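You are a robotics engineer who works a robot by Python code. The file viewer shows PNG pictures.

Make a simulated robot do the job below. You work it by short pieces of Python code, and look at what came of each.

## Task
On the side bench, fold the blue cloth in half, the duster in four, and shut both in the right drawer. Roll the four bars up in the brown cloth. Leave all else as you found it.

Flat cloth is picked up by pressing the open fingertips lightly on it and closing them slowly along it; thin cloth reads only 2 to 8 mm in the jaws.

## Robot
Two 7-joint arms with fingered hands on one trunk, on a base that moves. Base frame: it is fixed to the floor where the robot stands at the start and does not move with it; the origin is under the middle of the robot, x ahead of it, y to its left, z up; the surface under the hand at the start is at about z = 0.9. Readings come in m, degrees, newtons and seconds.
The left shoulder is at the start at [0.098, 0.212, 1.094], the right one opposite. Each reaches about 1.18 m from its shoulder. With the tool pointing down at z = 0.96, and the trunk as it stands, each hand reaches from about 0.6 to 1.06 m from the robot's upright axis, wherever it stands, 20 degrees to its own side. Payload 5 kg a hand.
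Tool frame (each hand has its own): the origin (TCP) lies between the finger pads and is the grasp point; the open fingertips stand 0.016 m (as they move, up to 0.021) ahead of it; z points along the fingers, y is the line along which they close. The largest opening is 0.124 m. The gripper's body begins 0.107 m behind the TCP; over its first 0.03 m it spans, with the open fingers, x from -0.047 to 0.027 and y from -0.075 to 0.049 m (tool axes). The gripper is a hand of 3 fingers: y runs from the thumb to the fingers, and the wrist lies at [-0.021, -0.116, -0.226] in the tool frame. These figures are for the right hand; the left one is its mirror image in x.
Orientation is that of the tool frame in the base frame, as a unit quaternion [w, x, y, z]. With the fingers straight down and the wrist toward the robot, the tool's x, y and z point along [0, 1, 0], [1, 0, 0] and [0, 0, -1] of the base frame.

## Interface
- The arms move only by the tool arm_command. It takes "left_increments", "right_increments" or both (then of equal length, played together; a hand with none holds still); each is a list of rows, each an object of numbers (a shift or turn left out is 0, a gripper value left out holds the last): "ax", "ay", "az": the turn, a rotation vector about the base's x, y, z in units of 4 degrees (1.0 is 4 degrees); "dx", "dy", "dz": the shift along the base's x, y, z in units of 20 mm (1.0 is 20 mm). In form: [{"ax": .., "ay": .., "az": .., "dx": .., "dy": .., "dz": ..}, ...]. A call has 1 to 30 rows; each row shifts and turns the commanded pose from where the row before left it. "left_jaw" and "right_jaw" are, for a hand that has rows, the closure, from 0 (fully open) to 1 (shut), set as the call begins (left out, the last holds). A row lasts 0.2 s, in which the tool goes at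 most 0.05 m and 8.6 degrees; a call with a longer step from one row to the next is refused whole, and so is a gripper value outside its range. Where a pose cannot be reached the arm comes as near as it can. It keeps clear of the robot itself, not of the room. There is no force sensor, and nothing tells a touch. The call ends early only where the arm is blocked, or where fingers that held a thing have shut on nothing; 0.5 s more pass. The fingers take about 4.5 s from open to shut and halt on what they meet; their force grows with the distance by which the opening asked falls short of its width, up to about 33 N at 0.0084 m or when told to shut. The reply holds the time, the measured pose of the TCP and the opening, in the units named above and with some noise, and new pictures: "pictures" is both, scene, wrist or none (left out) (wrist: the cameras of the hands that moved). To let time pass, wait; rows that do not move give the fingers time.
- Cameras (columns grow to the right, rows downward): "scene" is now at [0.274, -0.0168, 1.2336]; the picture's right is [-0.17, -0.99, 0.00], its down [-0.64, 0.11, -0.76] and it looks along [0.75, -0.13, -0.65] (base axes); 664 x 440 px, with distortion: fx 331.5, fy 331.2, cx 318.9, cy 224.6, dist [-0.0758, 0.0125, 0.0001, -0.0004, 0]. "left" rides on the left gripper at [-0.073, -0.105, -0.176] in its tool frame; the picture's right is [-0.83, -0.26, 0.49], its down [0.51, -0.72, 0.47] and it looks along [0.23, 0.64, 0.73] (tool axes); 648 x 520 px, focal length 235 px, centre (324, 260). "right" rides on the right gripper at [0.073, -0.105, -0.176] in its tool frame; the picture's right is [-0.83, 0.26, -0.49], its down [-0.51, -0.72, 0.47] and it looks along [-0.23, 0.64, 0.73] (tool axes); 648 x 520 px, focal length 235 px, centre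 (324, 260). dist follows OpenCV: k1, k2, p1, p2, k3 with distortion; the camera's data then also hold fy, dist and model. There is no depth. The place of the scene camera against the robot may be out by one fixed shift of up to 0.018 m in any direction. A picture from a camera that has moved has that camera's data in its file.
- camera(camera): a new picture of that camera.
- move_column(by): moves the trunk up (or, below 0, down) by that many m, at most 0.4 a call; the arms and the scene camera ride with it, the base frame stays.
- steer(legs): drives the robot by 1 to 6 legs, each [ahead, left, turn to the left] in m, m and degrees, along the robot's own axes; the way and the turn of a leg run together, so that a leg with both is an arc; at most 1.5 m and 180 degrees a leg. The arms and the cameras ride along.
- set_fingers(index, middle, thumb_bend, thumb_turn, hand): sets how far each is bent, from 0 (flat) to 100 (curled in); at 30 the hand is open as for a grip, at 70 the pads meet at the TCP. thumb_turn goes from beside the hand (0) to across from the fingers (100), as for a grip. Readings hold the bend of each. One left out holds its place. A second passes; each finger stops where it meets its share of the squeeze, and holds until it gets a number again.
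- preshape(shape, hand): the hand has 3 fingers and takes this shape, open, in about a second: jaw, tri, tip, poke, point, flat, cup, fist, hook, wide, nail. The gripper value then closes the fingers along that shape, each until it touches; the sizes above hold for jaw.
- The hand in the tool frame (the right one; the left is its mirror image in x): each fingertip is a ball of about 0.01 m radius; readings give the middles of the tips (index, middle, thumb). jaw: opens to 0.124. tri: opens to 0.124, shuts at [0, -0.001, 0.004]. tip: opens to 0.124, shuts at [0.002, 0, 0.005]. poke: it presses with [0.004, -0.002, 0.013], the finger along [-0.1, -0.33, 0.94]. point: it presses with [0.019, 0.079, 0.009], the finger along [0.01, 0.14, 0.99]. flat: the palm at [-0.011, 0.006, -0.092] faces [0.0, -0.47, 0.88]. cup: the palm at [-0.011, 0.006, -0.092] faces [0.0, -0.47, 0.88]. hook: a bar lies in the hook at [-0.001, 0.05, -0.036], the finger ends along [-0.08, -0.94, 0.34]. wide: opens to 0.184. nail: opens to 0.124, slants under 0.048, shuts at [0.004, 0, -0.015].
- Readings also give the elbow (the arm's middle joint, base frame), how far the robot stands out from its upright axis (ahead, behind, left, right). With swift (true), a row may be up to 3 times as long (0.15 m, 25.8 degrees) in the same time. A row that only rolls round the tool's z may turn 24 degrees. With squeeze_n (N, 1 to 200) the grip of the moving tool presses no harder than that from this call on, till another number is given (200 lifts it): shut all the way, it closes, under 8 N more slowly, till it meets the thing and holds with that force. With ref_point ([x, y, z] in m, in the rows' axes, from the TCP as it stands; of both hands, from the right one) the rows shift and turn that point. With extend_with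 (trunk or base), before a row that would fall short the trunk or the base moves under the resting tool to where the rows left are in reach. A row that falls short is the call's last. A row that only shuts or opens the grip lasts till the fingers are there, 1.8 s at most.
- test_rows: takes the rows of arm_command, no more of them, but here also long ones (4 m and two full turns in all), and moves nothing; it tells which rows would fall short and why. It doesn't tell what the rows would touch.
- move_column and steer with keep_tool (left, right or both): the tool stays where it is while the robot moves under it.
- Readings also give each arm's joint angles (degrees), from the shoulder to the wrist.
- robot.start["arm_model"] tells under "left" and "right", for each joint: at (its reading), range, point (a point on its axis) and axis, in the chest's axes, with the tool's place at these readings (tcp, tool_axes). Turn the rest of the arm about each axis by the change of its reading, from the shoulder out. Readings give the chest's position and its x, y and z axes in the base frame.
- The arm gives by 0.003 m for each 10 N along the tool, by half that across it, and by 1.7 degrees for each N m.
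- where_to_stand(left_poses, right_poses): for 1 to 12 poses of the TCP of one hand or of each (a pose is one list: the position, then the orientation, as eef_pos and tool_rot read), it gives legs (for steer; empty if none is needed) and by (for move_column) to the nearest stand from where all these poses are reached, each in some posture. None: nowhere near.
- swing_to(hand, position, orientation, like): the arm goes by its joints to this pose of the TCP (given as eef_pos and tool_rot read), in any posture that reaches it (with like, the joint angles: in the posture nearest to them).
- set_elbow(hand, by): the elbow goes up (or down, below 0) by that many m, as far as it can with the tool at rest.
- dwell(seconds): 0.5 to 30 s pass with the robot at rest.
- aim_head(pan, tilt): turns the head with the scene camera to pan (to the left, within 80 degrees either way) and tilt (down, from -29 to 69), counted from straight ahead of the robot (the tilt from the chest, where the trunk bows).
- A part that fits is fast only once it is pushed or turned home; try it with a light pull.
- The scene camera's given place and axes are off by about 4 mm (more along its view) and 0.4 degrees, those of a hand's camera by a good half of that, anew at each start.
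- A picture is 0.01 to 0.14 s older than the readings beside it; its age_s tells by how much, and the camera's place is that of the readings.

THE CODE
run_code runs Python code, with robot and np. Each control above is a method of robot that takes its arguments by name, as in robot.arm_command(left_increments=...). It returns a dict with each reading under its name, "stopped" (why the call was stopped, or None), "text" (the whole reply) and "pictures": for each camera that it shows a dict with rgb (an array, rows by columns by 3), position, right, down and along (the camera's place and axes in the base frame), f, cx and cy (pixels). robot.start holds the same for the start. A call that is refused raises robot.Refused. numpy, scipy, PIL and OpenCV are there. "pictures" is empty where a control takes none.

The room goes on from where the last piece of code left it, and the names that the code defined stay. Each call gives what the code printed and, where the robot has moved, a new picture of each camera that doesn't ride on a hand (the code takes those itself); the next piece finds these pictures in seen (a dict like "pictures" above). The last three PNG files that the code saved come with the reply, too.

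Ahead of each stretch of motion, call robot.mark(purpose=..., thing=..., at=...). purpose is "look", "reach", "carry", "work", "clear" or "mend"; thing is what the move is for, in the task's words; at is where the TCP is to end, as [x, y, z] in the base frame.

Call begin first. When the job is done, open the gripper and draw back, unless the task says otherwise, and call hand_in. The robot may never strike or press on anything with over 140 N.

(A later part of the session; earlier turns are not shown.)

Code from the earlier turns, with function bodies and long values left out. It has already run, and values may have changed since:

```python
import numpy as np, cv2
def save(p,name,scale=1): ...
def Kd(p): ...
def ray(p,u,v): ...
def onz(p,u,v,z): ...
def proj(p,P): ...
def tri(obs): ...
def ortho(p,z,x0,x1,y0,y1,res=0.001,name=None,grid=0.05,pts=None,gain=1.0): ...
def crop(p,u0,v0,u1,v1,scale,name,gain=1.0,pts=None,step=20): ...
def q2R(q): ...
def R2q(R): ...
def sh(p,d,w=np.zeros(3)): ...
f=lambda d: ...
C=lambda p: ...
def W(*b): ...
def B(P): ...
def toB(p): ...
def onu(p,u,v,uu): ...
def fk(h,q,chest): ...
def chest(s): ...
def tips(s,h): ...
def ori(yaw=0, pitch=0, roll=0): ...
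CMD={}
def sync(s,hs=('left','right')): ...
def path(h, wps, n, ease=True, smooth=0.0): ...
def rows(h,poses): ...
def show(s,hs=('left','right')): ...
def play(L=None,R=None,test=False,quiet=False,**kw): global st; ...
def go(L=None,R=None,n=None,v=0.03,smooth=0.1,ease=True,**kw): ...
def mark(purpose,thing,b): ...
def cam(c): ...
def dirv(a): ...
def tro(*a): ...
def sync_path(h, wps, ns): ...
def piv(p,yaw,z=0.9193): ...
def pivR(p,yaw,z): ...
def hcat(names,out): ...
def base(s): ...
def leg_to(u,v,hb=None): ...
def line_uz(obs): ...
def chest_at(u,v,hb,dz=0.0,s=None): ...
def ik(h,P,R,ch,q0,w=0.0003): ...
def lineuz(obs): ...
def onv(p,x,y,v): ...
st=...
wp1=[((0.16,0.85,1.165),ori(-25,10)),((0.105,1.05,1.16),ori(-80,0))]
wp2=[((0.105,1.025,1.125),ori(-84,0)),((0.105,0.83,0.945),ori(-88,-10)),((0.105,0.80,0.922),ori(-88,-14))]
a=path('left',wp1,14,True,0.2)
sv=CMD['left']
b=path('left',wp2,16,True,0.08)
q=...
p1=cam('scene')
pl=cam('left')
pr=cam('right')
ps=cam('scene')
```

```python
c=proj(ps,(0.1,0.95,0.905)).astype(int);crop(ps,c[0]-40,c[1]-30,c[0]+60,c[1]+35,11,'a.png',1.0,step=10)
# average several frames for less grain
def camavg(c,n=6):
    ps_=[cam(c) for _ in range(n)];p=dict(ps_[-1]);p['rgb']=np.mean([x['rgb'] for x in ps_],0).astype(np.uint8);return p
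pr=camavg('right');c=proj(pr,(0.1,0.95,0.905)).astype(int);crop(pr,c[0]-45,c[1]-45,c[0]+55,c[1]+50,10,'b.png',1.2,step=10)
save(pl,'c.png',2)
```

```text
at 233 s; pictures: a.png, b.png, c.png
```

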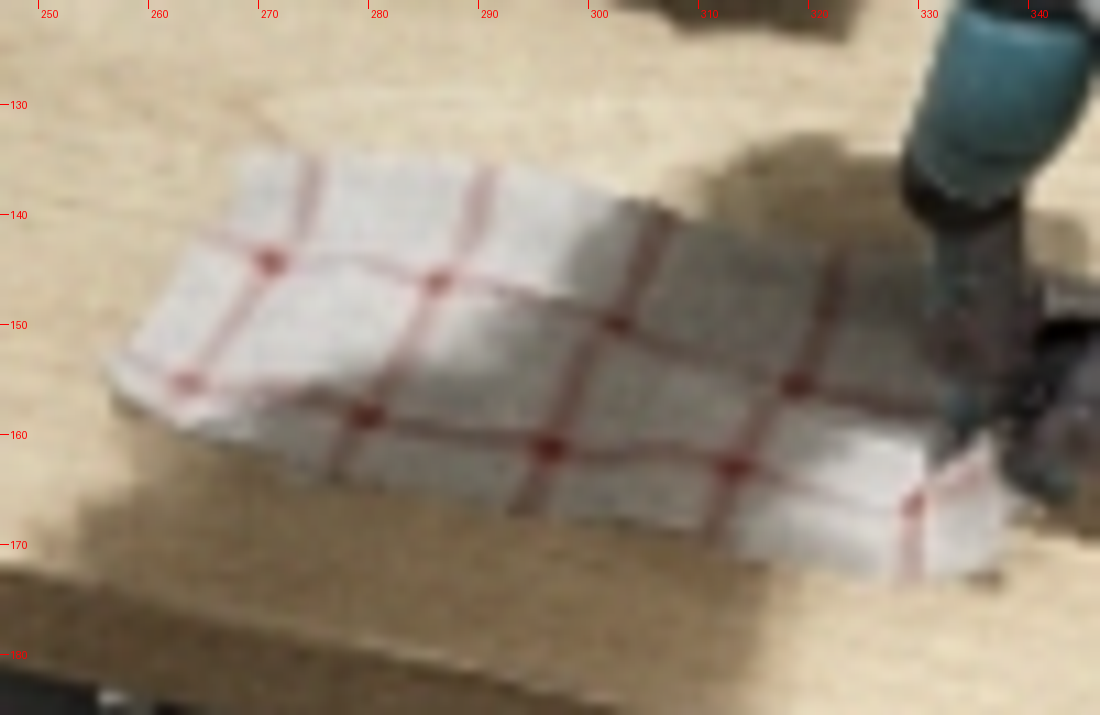

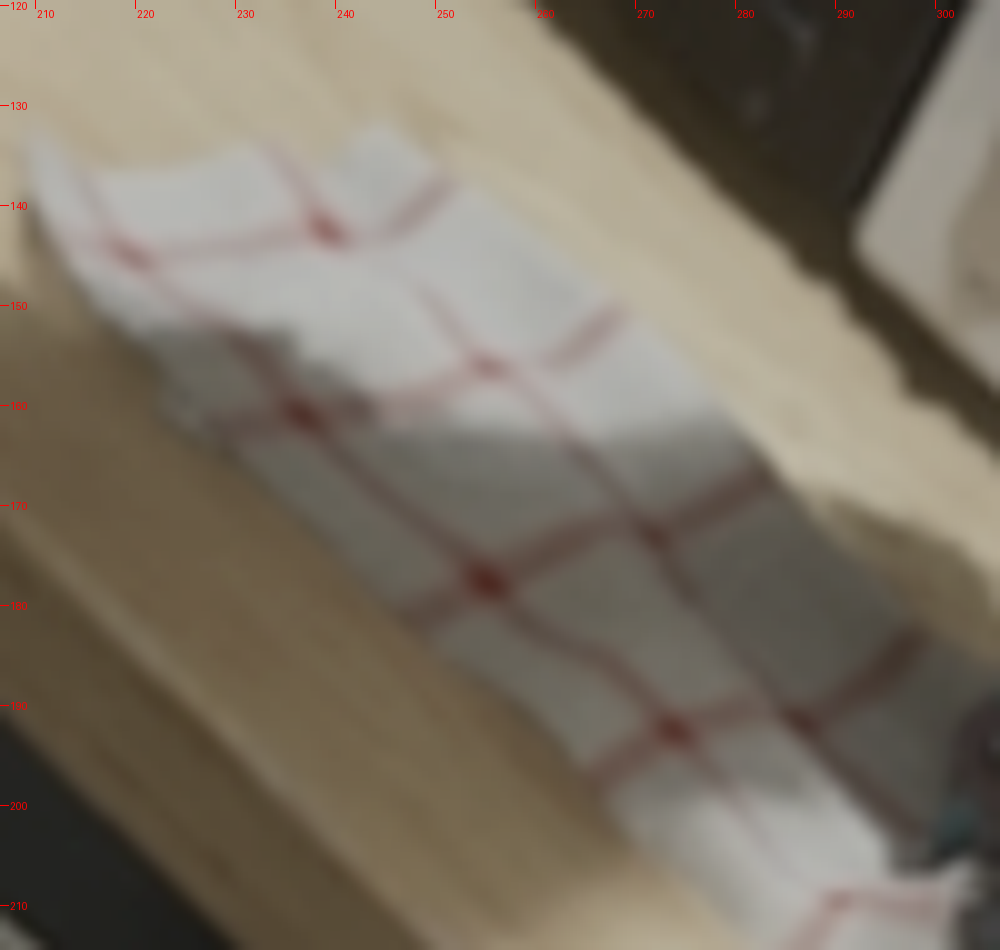

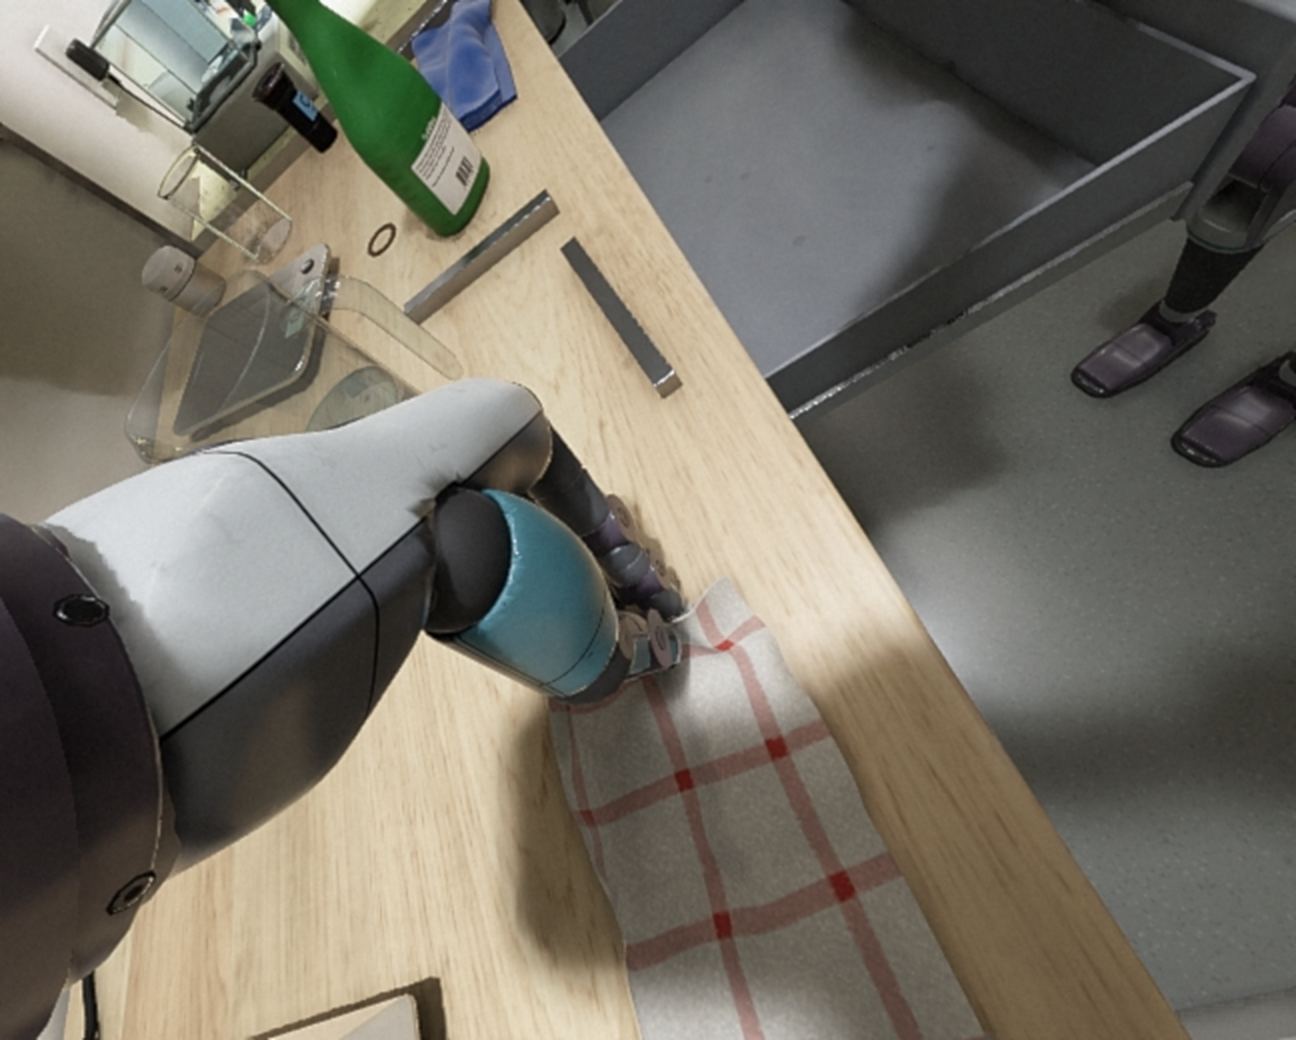

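```python
mark('work','duster',(0.105,0.935,1.02))
go(L=[((0.105,0.835,0.985),ori(-88,-2)),((0.105,0.90,1.02),ori(-88,8)),((0.105,0.945,1.018),ori(-88,15))],n=10,smooth=0.15)
pl=cam('left');pr=cam('right');ps=cam('scene')
save(pl,'a.png',2)
ortho(pl,0.905,-0.02,0.22,0.84,1.10,0.00027,'b.png',grid=0.02)
c=proj(ps,(0.1,0.95,0.95)).astype(int);crop(ps,c[0]-50,c[1]-40,c[0]+50,c[1]+45,11,'c.png',1.0,step=10)
```

```text
left B [0.1047 0.9453 1.0175] err [-0.2628  0.314  -0.5   ] deg 0.2 w 0.0 q [93.4, 20.4, -71.3, 24.8, 124.0, -90.8, -96.2] elb [-0.3122  1.0327  1.2509]
at 236 s; pictures: scene, a.png, b.png, c.png
```

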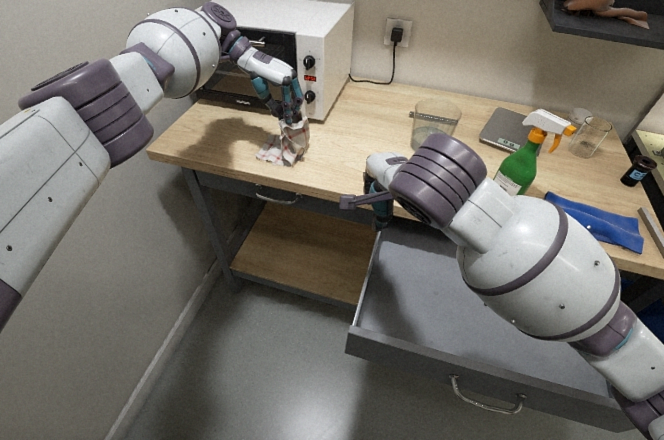

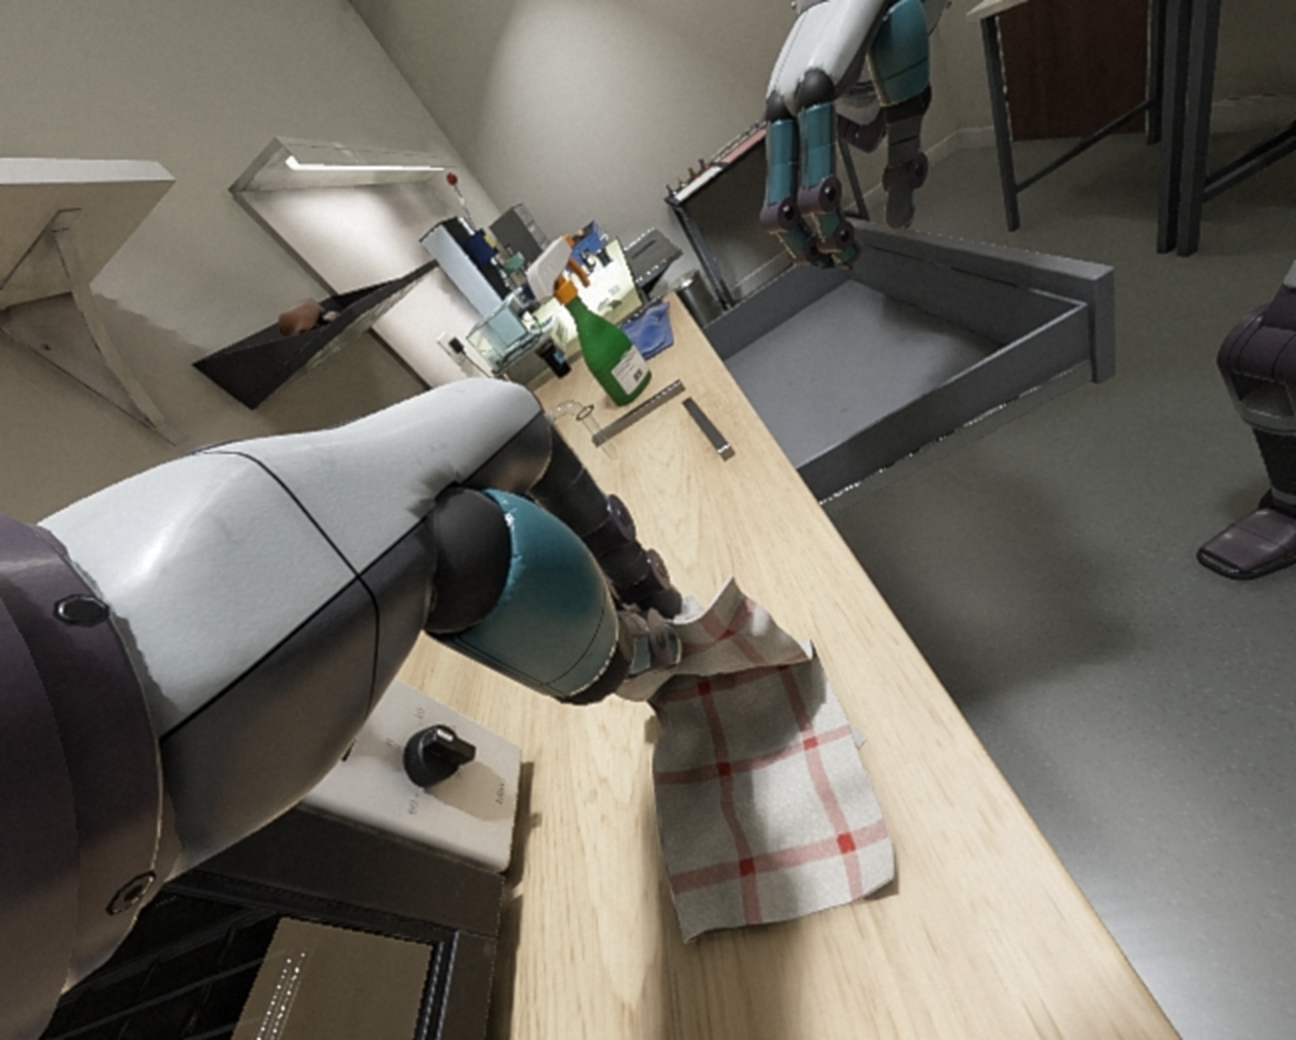

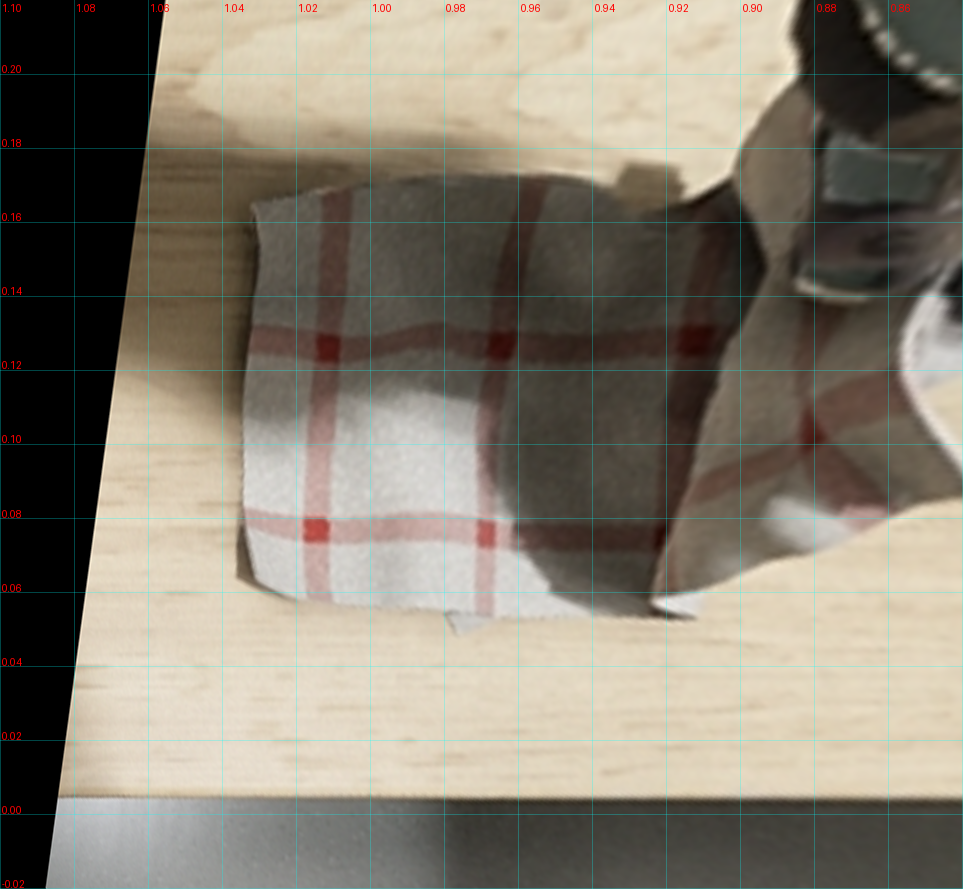

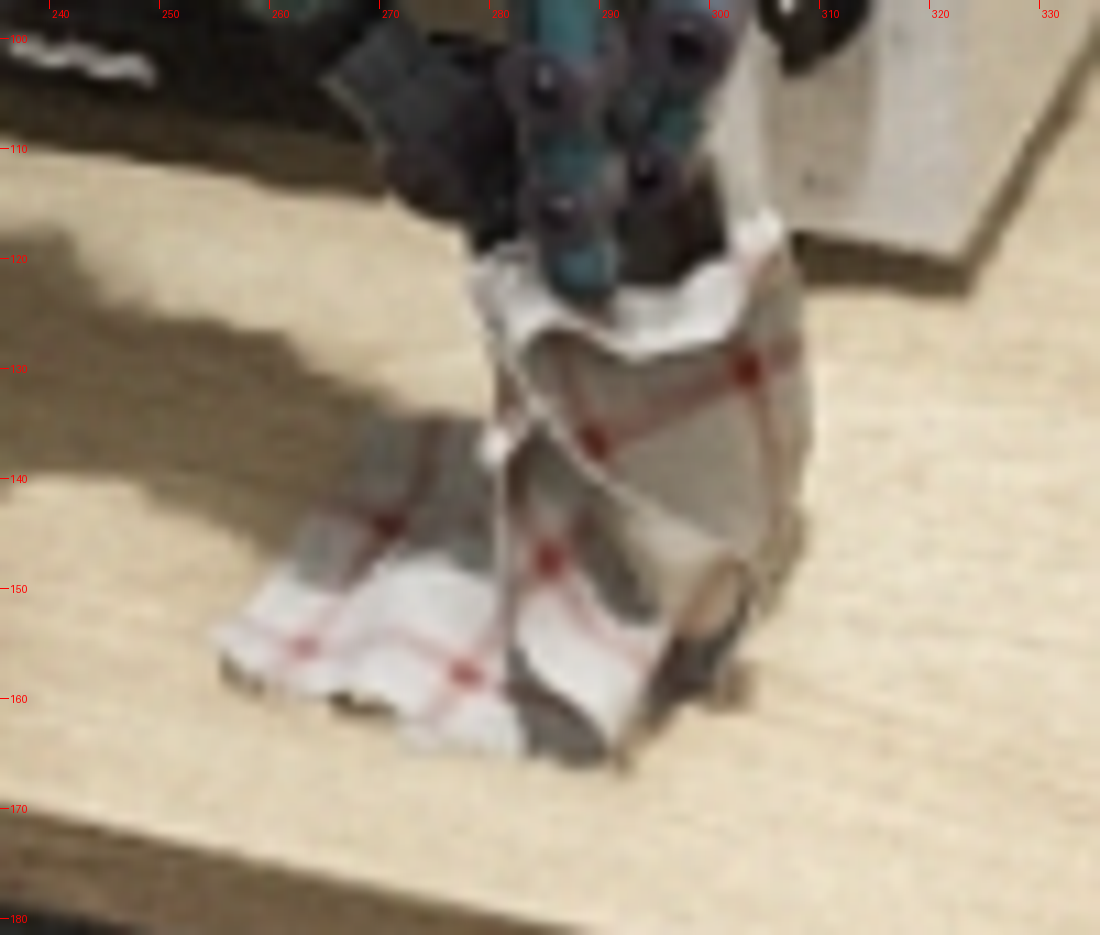

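```python
mark('mend','duster',(0.105,0.795,0.922))
go(L=[((0.105,0.87,0.995),ori(-88,0)),((0.105,0.795,0.921),ori(-88,-14))],n=9,smooth=0.15)
play(L=[CMD['left']]*3,left_jaw=0.72,quiet=True)
mark('mend','duster',(0.05,1.015,0.97))
Lp=path('left',[((0.105,0.795,0.975),ori(-85,-8)),((0.075,0.93,1.0),ori(-45,0)),((0.05,1.015,0.97),ori(-20,0))],18,True,0.12)
Rp=[CMD['right']]*6+path('right',[((-0.02,0.76,1.0),ori(18,3)),((0.05,0.80,0.97),ori(20,0))],12,True,0.2)
play(L=Lp,R=Rp,left_jaw=0.70,right_jaw=0.70)
pl=camavg('left',3);pr=camavg('right',3);ps=cam('scene')
ortho(pl,0.905,-0.02,0.22,0.76,1.10,0.0003,'a.png',grid=0.02)
ortho(pr,0.905,-0.02,0.22,0.74,1.08,0.0003,'b.png',grid=0.02,gain=1.3)
```

```text
left B [0.1055 0.7956 0.9204] err [ 0.4556  0.6463 -0.6   ] deg 0.2 w 0.0 q [93.5, 14.2, -87.9, 45.2, 104.3, -72.5, -71.3] elb [-0.2935  0.9828  1.2412]
left B [0.0503 1.015  0.9695] err [ 0.2765  0.0225 -0.5   ] deg 0.4 w 0.0375 q [96.3, 49.3, -93.3, 81.6, 82.9, -41.8, 4.8] elb [-0.4634  1.2138  1.2829]
right B [0.0507 0.7996 0.9705] err [ 0.7354 -0.4054  0.5   ] deg 0.2 w 0.0378 q [66.7, 14.2, -50.5, 87.9, 24.2, -82.2, 39.2] elb [-0.2731  0.3808  1.0618]
at 244 s; pictures: scene, a.png, b.png
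```

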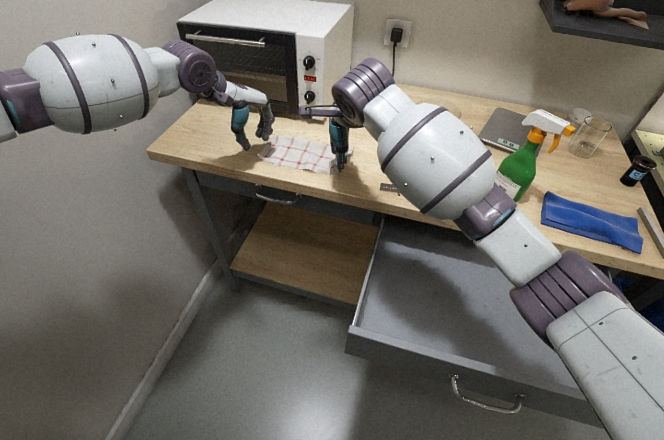

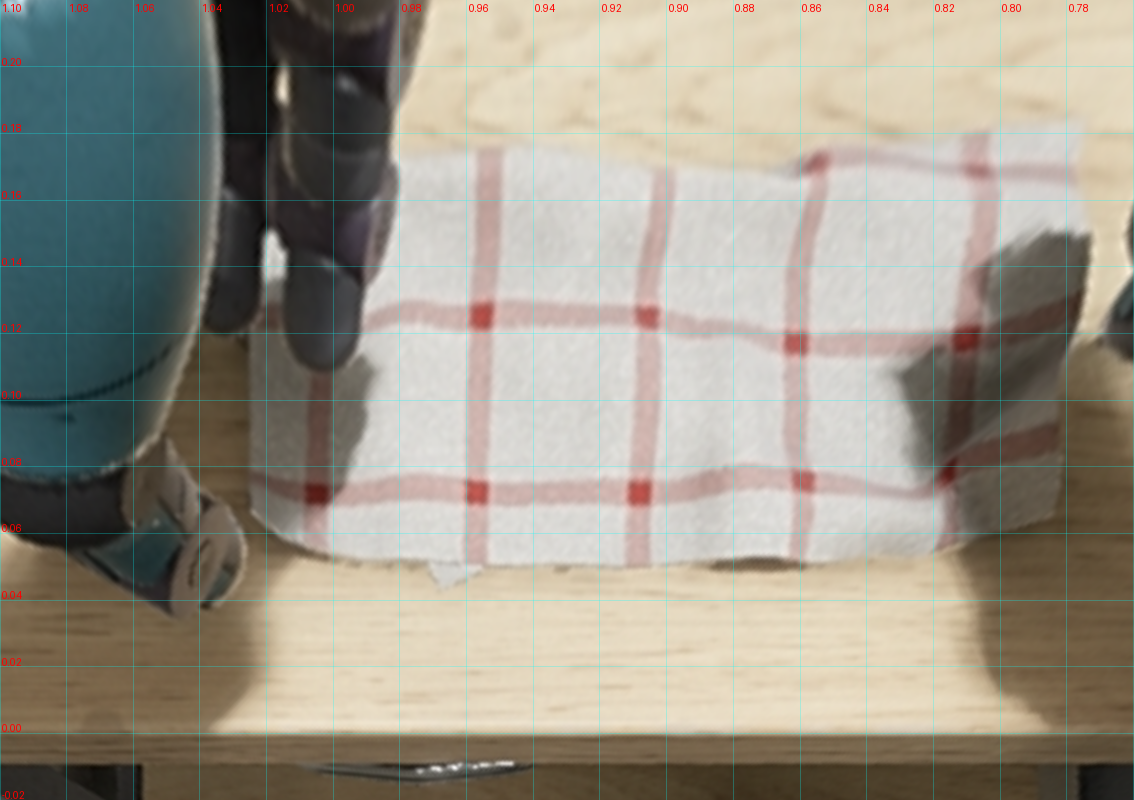

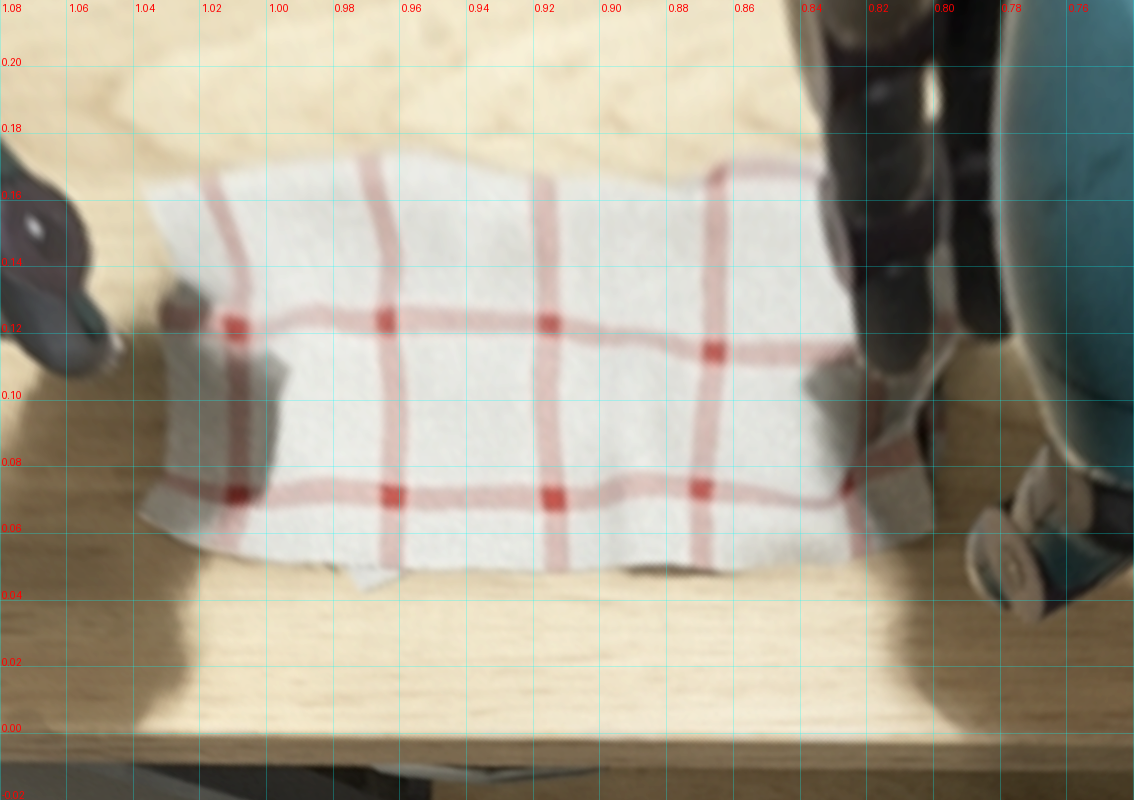

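```python
def press(hs,thr=0.0015,step=0.002,maxn=4,free=None):
    free=free or {h:0.0 for h in hs}
    for k in range(maxn):
        need=[h for h in hs if st[h+'_eef_pos'][2]-CMD[h][0][2]-free[h]<thr]
        if not need: break
        kw={('L' if h=='left' else 'R'):[(B(CMD[h][0])-[0,0,step],None)] for h in need}
        go(n=1,**kw)
mark('mend','duster',(0.048,1.014,0.914))
go(L=[((0.05,1.014,0.935),ori(-12,2)),((0.05,1.014,0.914),None)],R=[((0.047,0.822,0.935),ori(12,2)),((0.047,0.822,0.914),None)],n=6)
press(['left','right'],free={'left':-0.0003,'right':0.0005})
print(B(tips(st,'left')),B(tips(st,'right')))
pl=cam('left');pr=cam('right')
crop(pl,250,220,450,420,5,'a.png',0.9);crop(pr,200,220,400,420,5,'b.png',1.3)
```

```text
left B [0.0496 1.0148 0.9141] err [-0.3971  0.8074  0.1   ] deg 0.3 w 0.0377 q [93.2, 48.7, -95.7, 82.5, 70.0, -36.8, 21.3] elb [-0.4631  1.2109  1.261 ]
right B [0.0473 0.8223 0.916 ] err [0.302  0.3404 2.    ] deg 0.3 w 0.0379 q [63.2, 10.9, -52.4, 84.9, 14.5, -80.3, 48.0] elb [-0.2926  0.406   1.0341]
left B [0.0497 1.0149 0.9146] err [-0.3152  0.9227  2.6   ] deg 0.6 w 0.0351 q [93.2, 48.6, -95.6, 82.2, 70.3, -37.1, 21.0] elb [-0.4618  1.21    1.261 ]
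right B [0.047  0.8226 0.916 ] err [-0.0437  0.5863  4.    ] deg 0.4 w 0.0367 q [63.2, 10.8, -52.3, 84.7, 14.6, -80.2, 48.0] elb [-0.2927  0.4069  1.0339]
[[0.0762 1.0015 0.9101]
 [0.0807 1.0239 0.9097]
 [0.0217 1.0216 0.9102]] [[0.0732 0.8374 0.9129]
 [0.0774 0.8127 0.9124]
 [0.0196 0.8167 0.9118]]
at 247 s; pictures: scene, a.png, b.png
```

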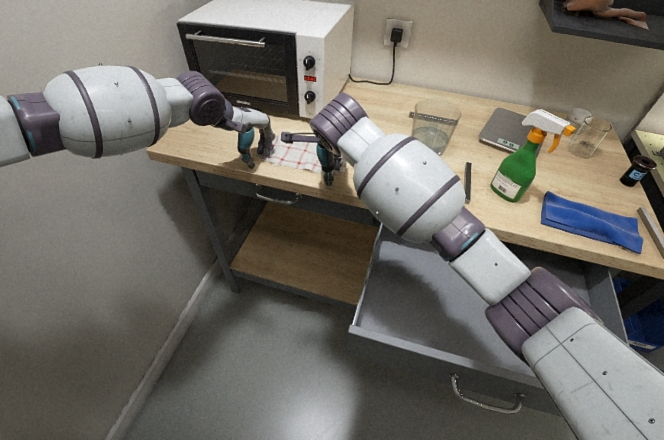

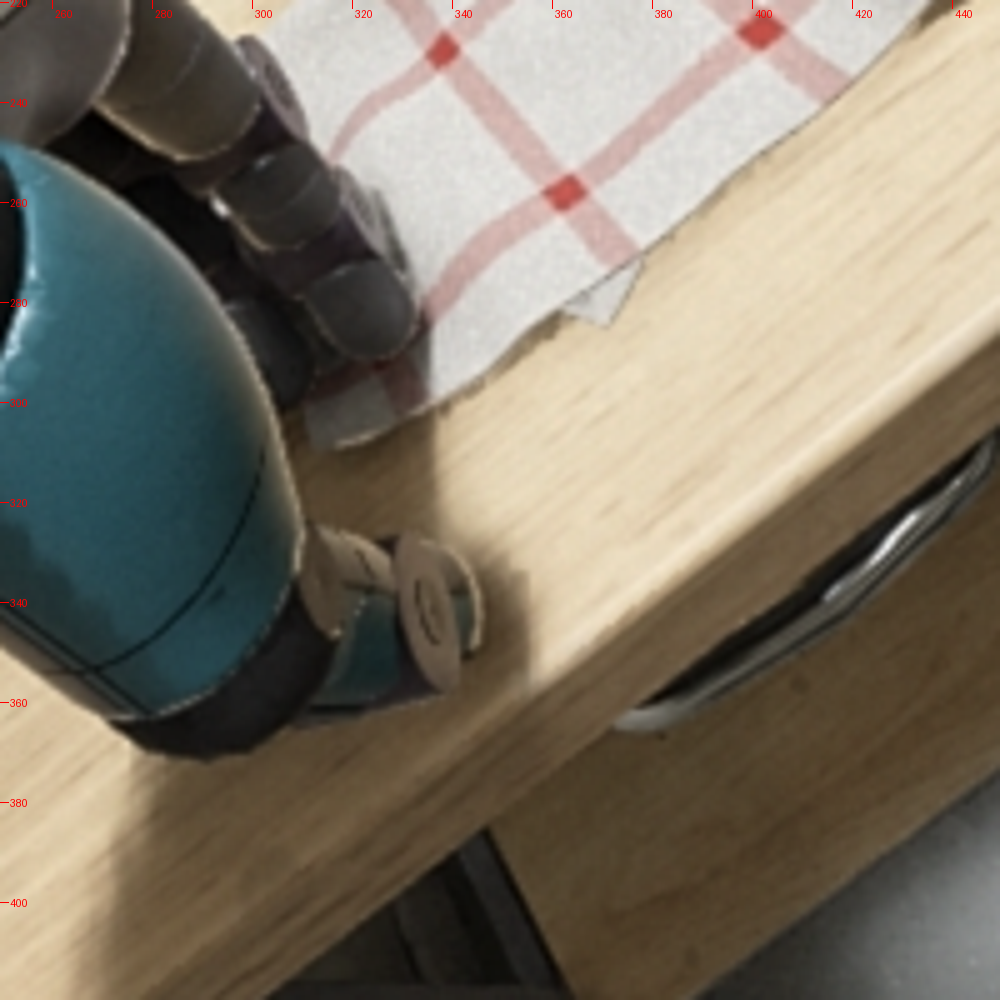

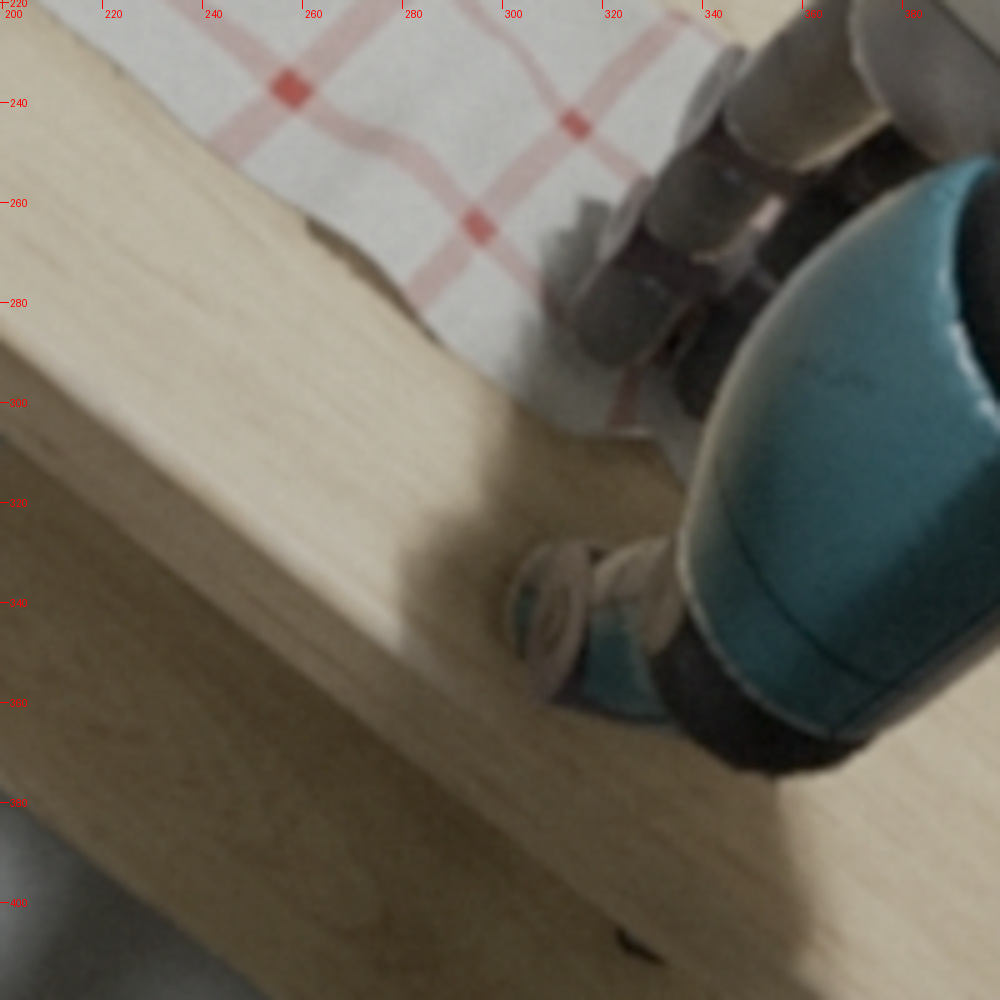

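```python
play(L=[CMD['left']]*9,R=[CMD['right']]*9,left_jaw=1.0,right_jaw=1.0)
mark('mend','duster',(0.09,0.97,1.16))
go(L=[((0.06,1.014,0.96),ori(-10,2)),((0.10,1.01,1.04),ori(-8,5)),((0.08,0.985,1.16),ori(-6,8))],R=[((0.057,0.821,0.961),ori(10,2)),((0.098,0.816,1.041),ori(8,5)),((0.078,0.791,1.161),ori(6,8))],n=14,smooth=0.15)
pl=cam('left');pr=cam('right');ps=cam('scene')
save(pl,'a.png',1.7);save(pr,'b.png',1.7);crop(ps,220,20,400,200,5.5,'c.png')
```

```text
left B [0.0497 1.0153 0.9138] err [-0.2831  1.3338  1.8   ] deg 0.3 w 0.0 q [93.0, 48.9, -95.5, 82.5, 69.9, -36.4, 21.3] elb [-0.4642  1.2116  1.2599]
right B [0.0476 0.8218 0.9156] err [ 0.5991 -0.2179  3.6   ] deg 0.3 w 0.0 q [63.3, 10.7, -52.4, 84.6, 14.2, -80.7, 48.2] elb [-0.292   0.4081  1.0341]
left B [0.0803 0.9866 1.1591] err [ 0.3212  1.6267 -0.9   ] deg 0.3 w 0.0 q [107.8, 49.7, -89.6, 89.9, 69.8, -51.8, 31.7] elb [-0.4609  1.2162  1.3511]
right B [0.0783 0.7915 1.1614] err [0.2725 0.4641 0.4   ] deg 0.1 w 0.0 q [79.7, 12.8, -49.3, 91.6, 21.0, -96.6, 50.8] elb [-0.2207  0.4007  1.152 ]
at 253 s; pictures: scene, a.png, b.png, c.png
```

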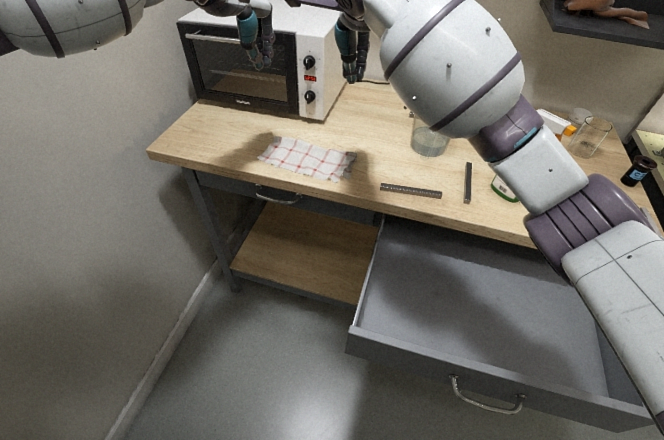

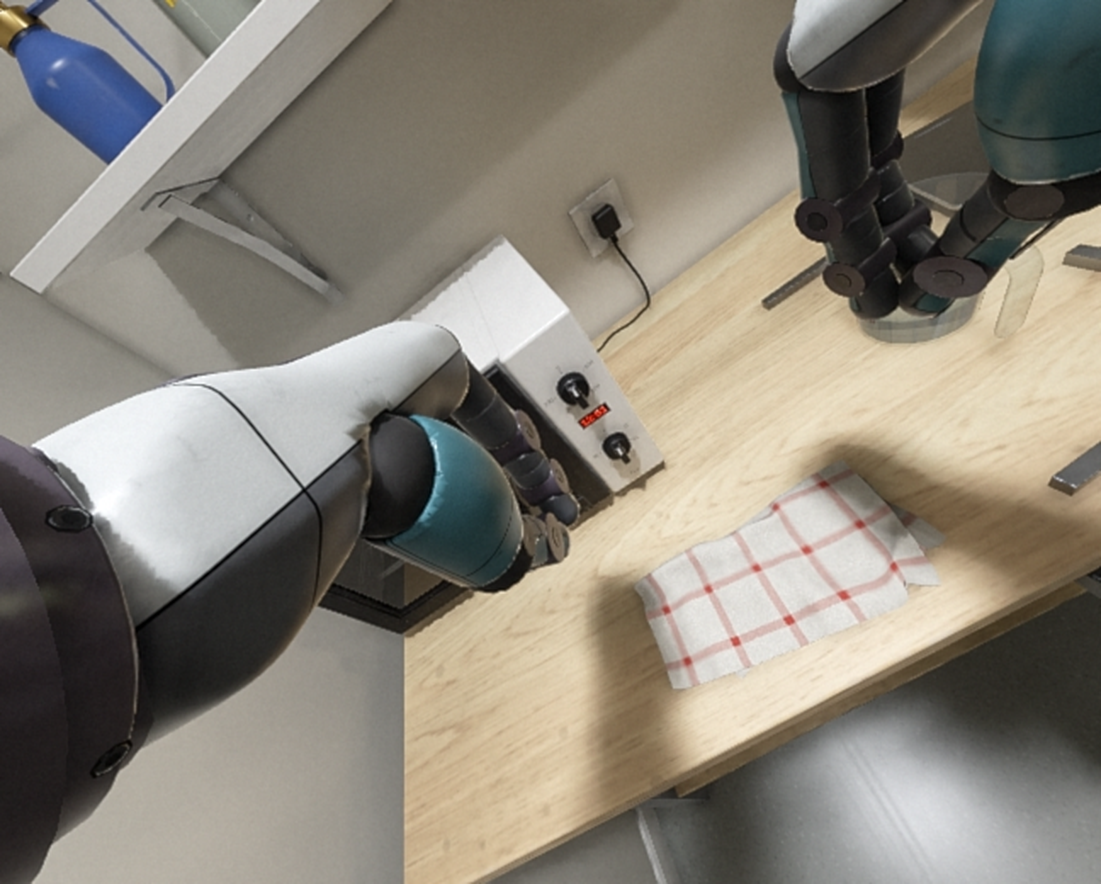

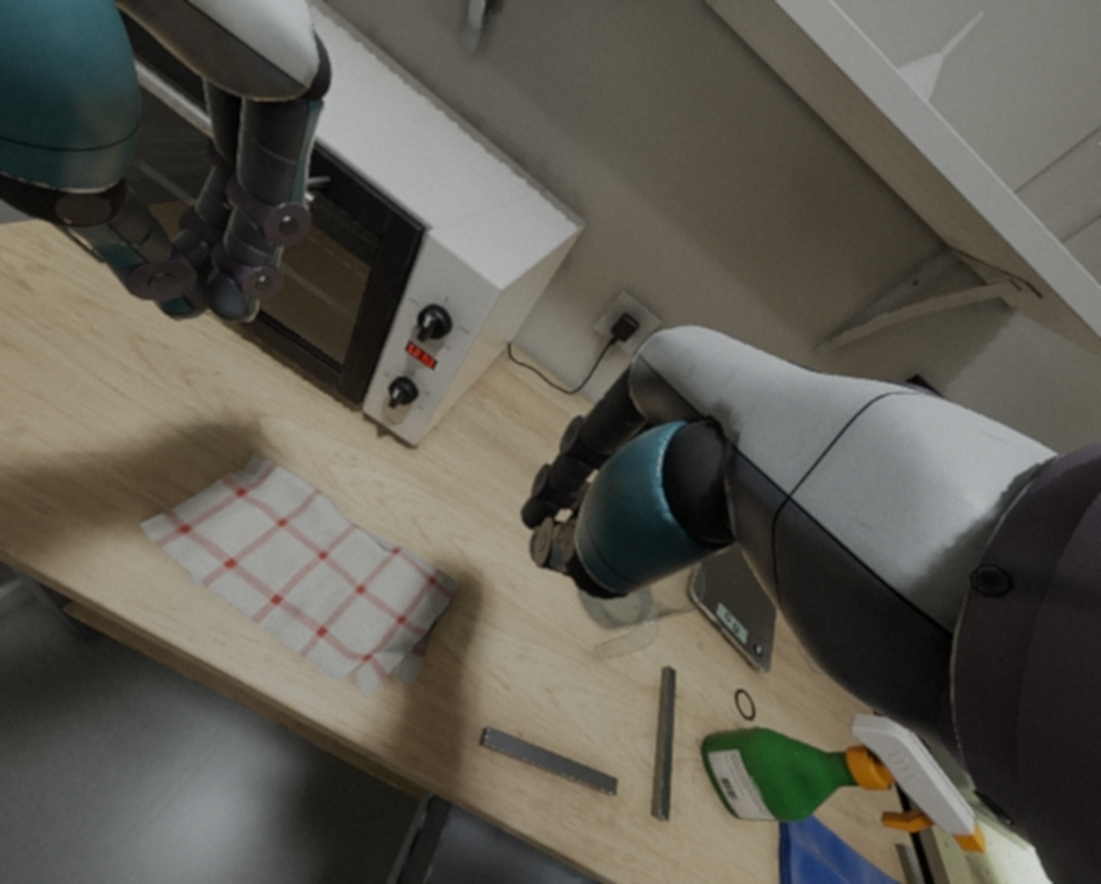

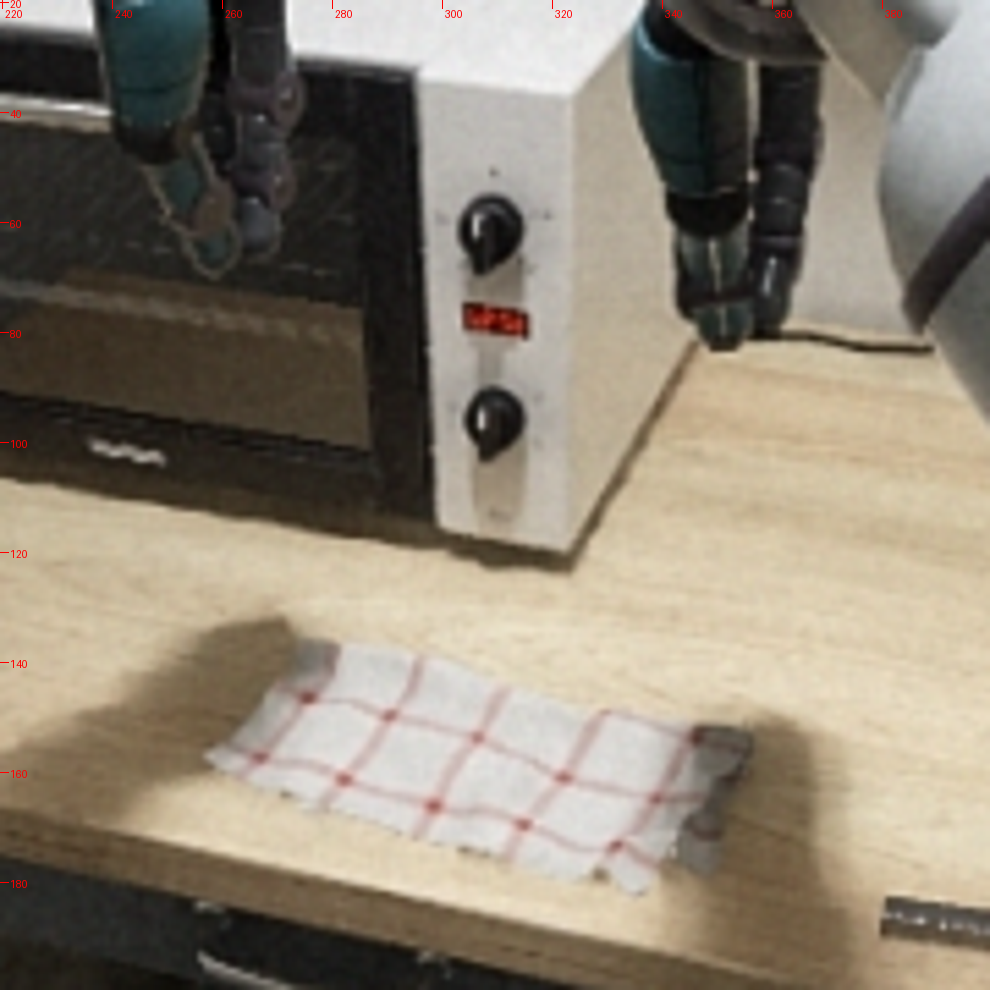

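```python
pl=camavg('left',3);pr=camavg('right',3)
ortho(pl,0.905,-0.02,0.22,0.74,1.08,0.0003,'a.png',grid=0.02)
ortho(pr,0.905,-0.02,0.22,0.74,1.08,0.0003,'b.png',grid=0.02,gain=1.3)
```

```text
at 253 s; pictures: a.png, b.png
```

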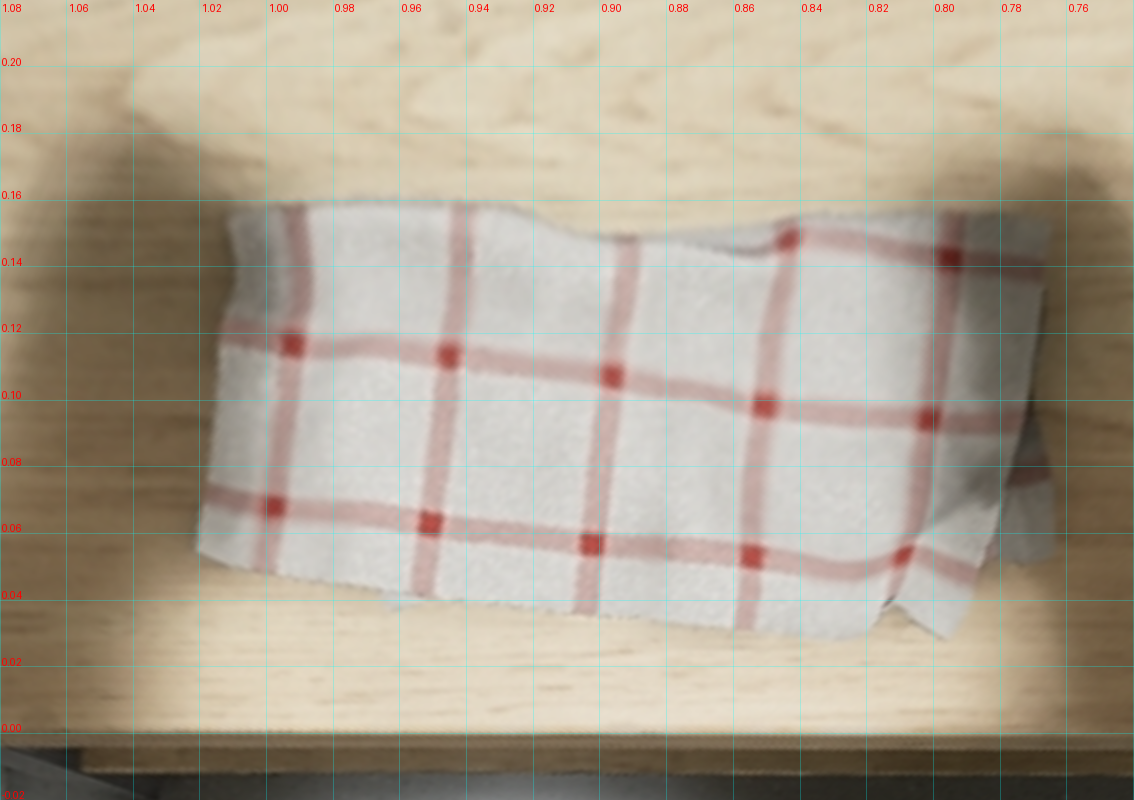

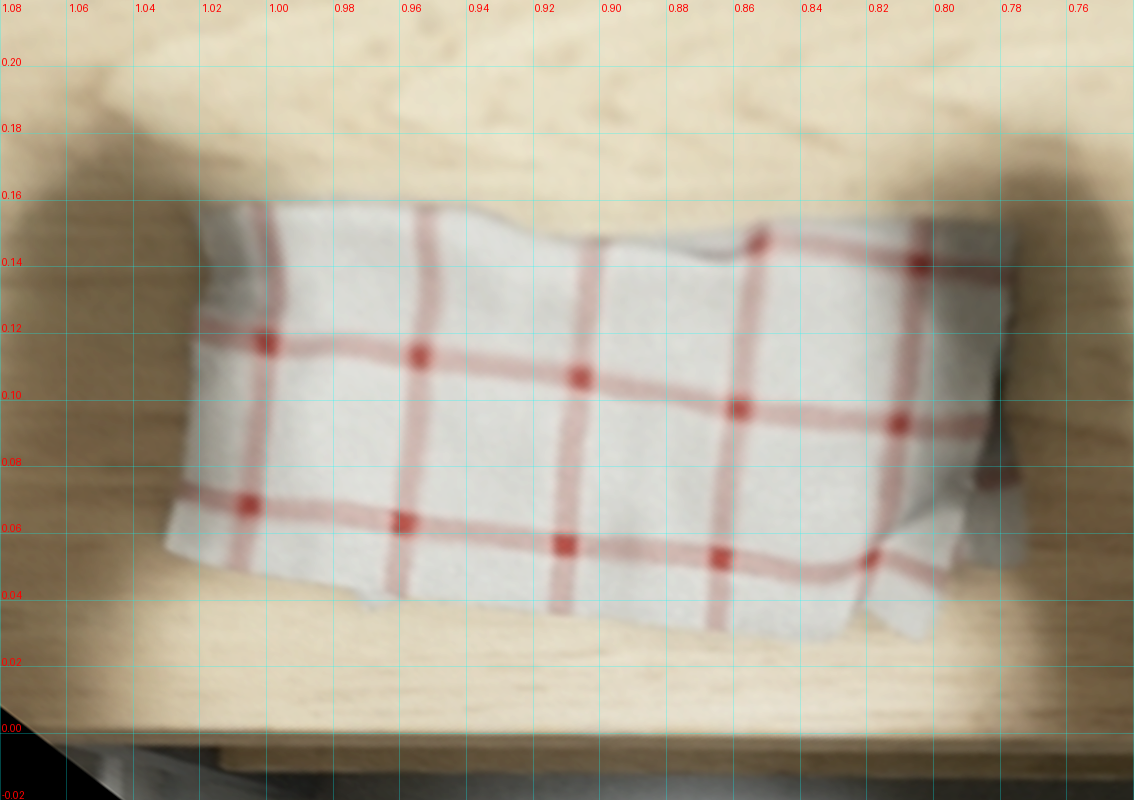

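```python
def redpk(p,uv,z=0.905,r=0.007):
    im=ortho(p,z,uv[0]-r,uv[0]+r,uv[1]-r,uv[1]+r,0.0002).astype(float)
    s=(im[...,0]-im[...,1])/(im.sum(-1)+1)
    s=cv2.GaussianBlur(s,(0,0),6); w=np.clip(s-(s.max()*0.8+s.min()*0.2),0,None)
    yy,xx=np.mgrid[:s.shape[0],:s.shape[1]]
    P=np.array([uv[0]+r-0.0002*(w*yy).sum()/w.sum(),uv[1]+r-0.0002*(w*xx).sum()/w.sum(),z]);return proj(p,P)
cr=[(0.068,0.997),(0.063,0.951),(0.057,0.902),(0.053,0.854),(0.054,0.808),(0.117,0.992),(0.113,0.945),(0.107,0.896),(0.098,0.85),(0.094,0.801),(0.148,0.844),(0.143,0.795)]
for c in cr:
    a_=redpk(pl,c);b_=redpk(pr,(c[0],c[1]+0.008));P,e=tri([(pl,*a_),(pr,*b_)]);print(P.round(4),e)
# table reference: bar1 left end corners
crop(pl,350,250,570,430,5,'a.png',0.85,step=10)
ps=camavg('scene',6);crop(ps,250,130,360,190,10,'b.png',0.85,step=10)
```

```text
[0.0575 0.992  0.9412] [0.0002, 0.0002]
[0.0516 0.9488 0.9446] [0.0001, 0.0001]
[0.046  0.9049 0.9448] [0.0001, 0.0001]
[0.0411 0.8625 0.9499] [0.0002, 0.0002]
[0.0408 0.8224 0.9507] [0.0005, 0.0005]
[0.1011 0.9865 0.9434] [0.0002, 0.0002]
[0.096  0.9437 0.9472] [0.0001, 0.0001]
[0.0893 0.9    0.9501] [0.0002, 0.0002]
[0.0841 0.8578 0.9424] [0.0004, 0.0004]
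[0.0783 0.8144 0.9474] [0.0006, 0.0006]
[0.1261 0.8523 0.9485] [0.0005, 0.0005]
[0.1213 0.8088 0.9479] [0.0008, 0.0008]
at 253 s; pictures: a.png, b.png
```

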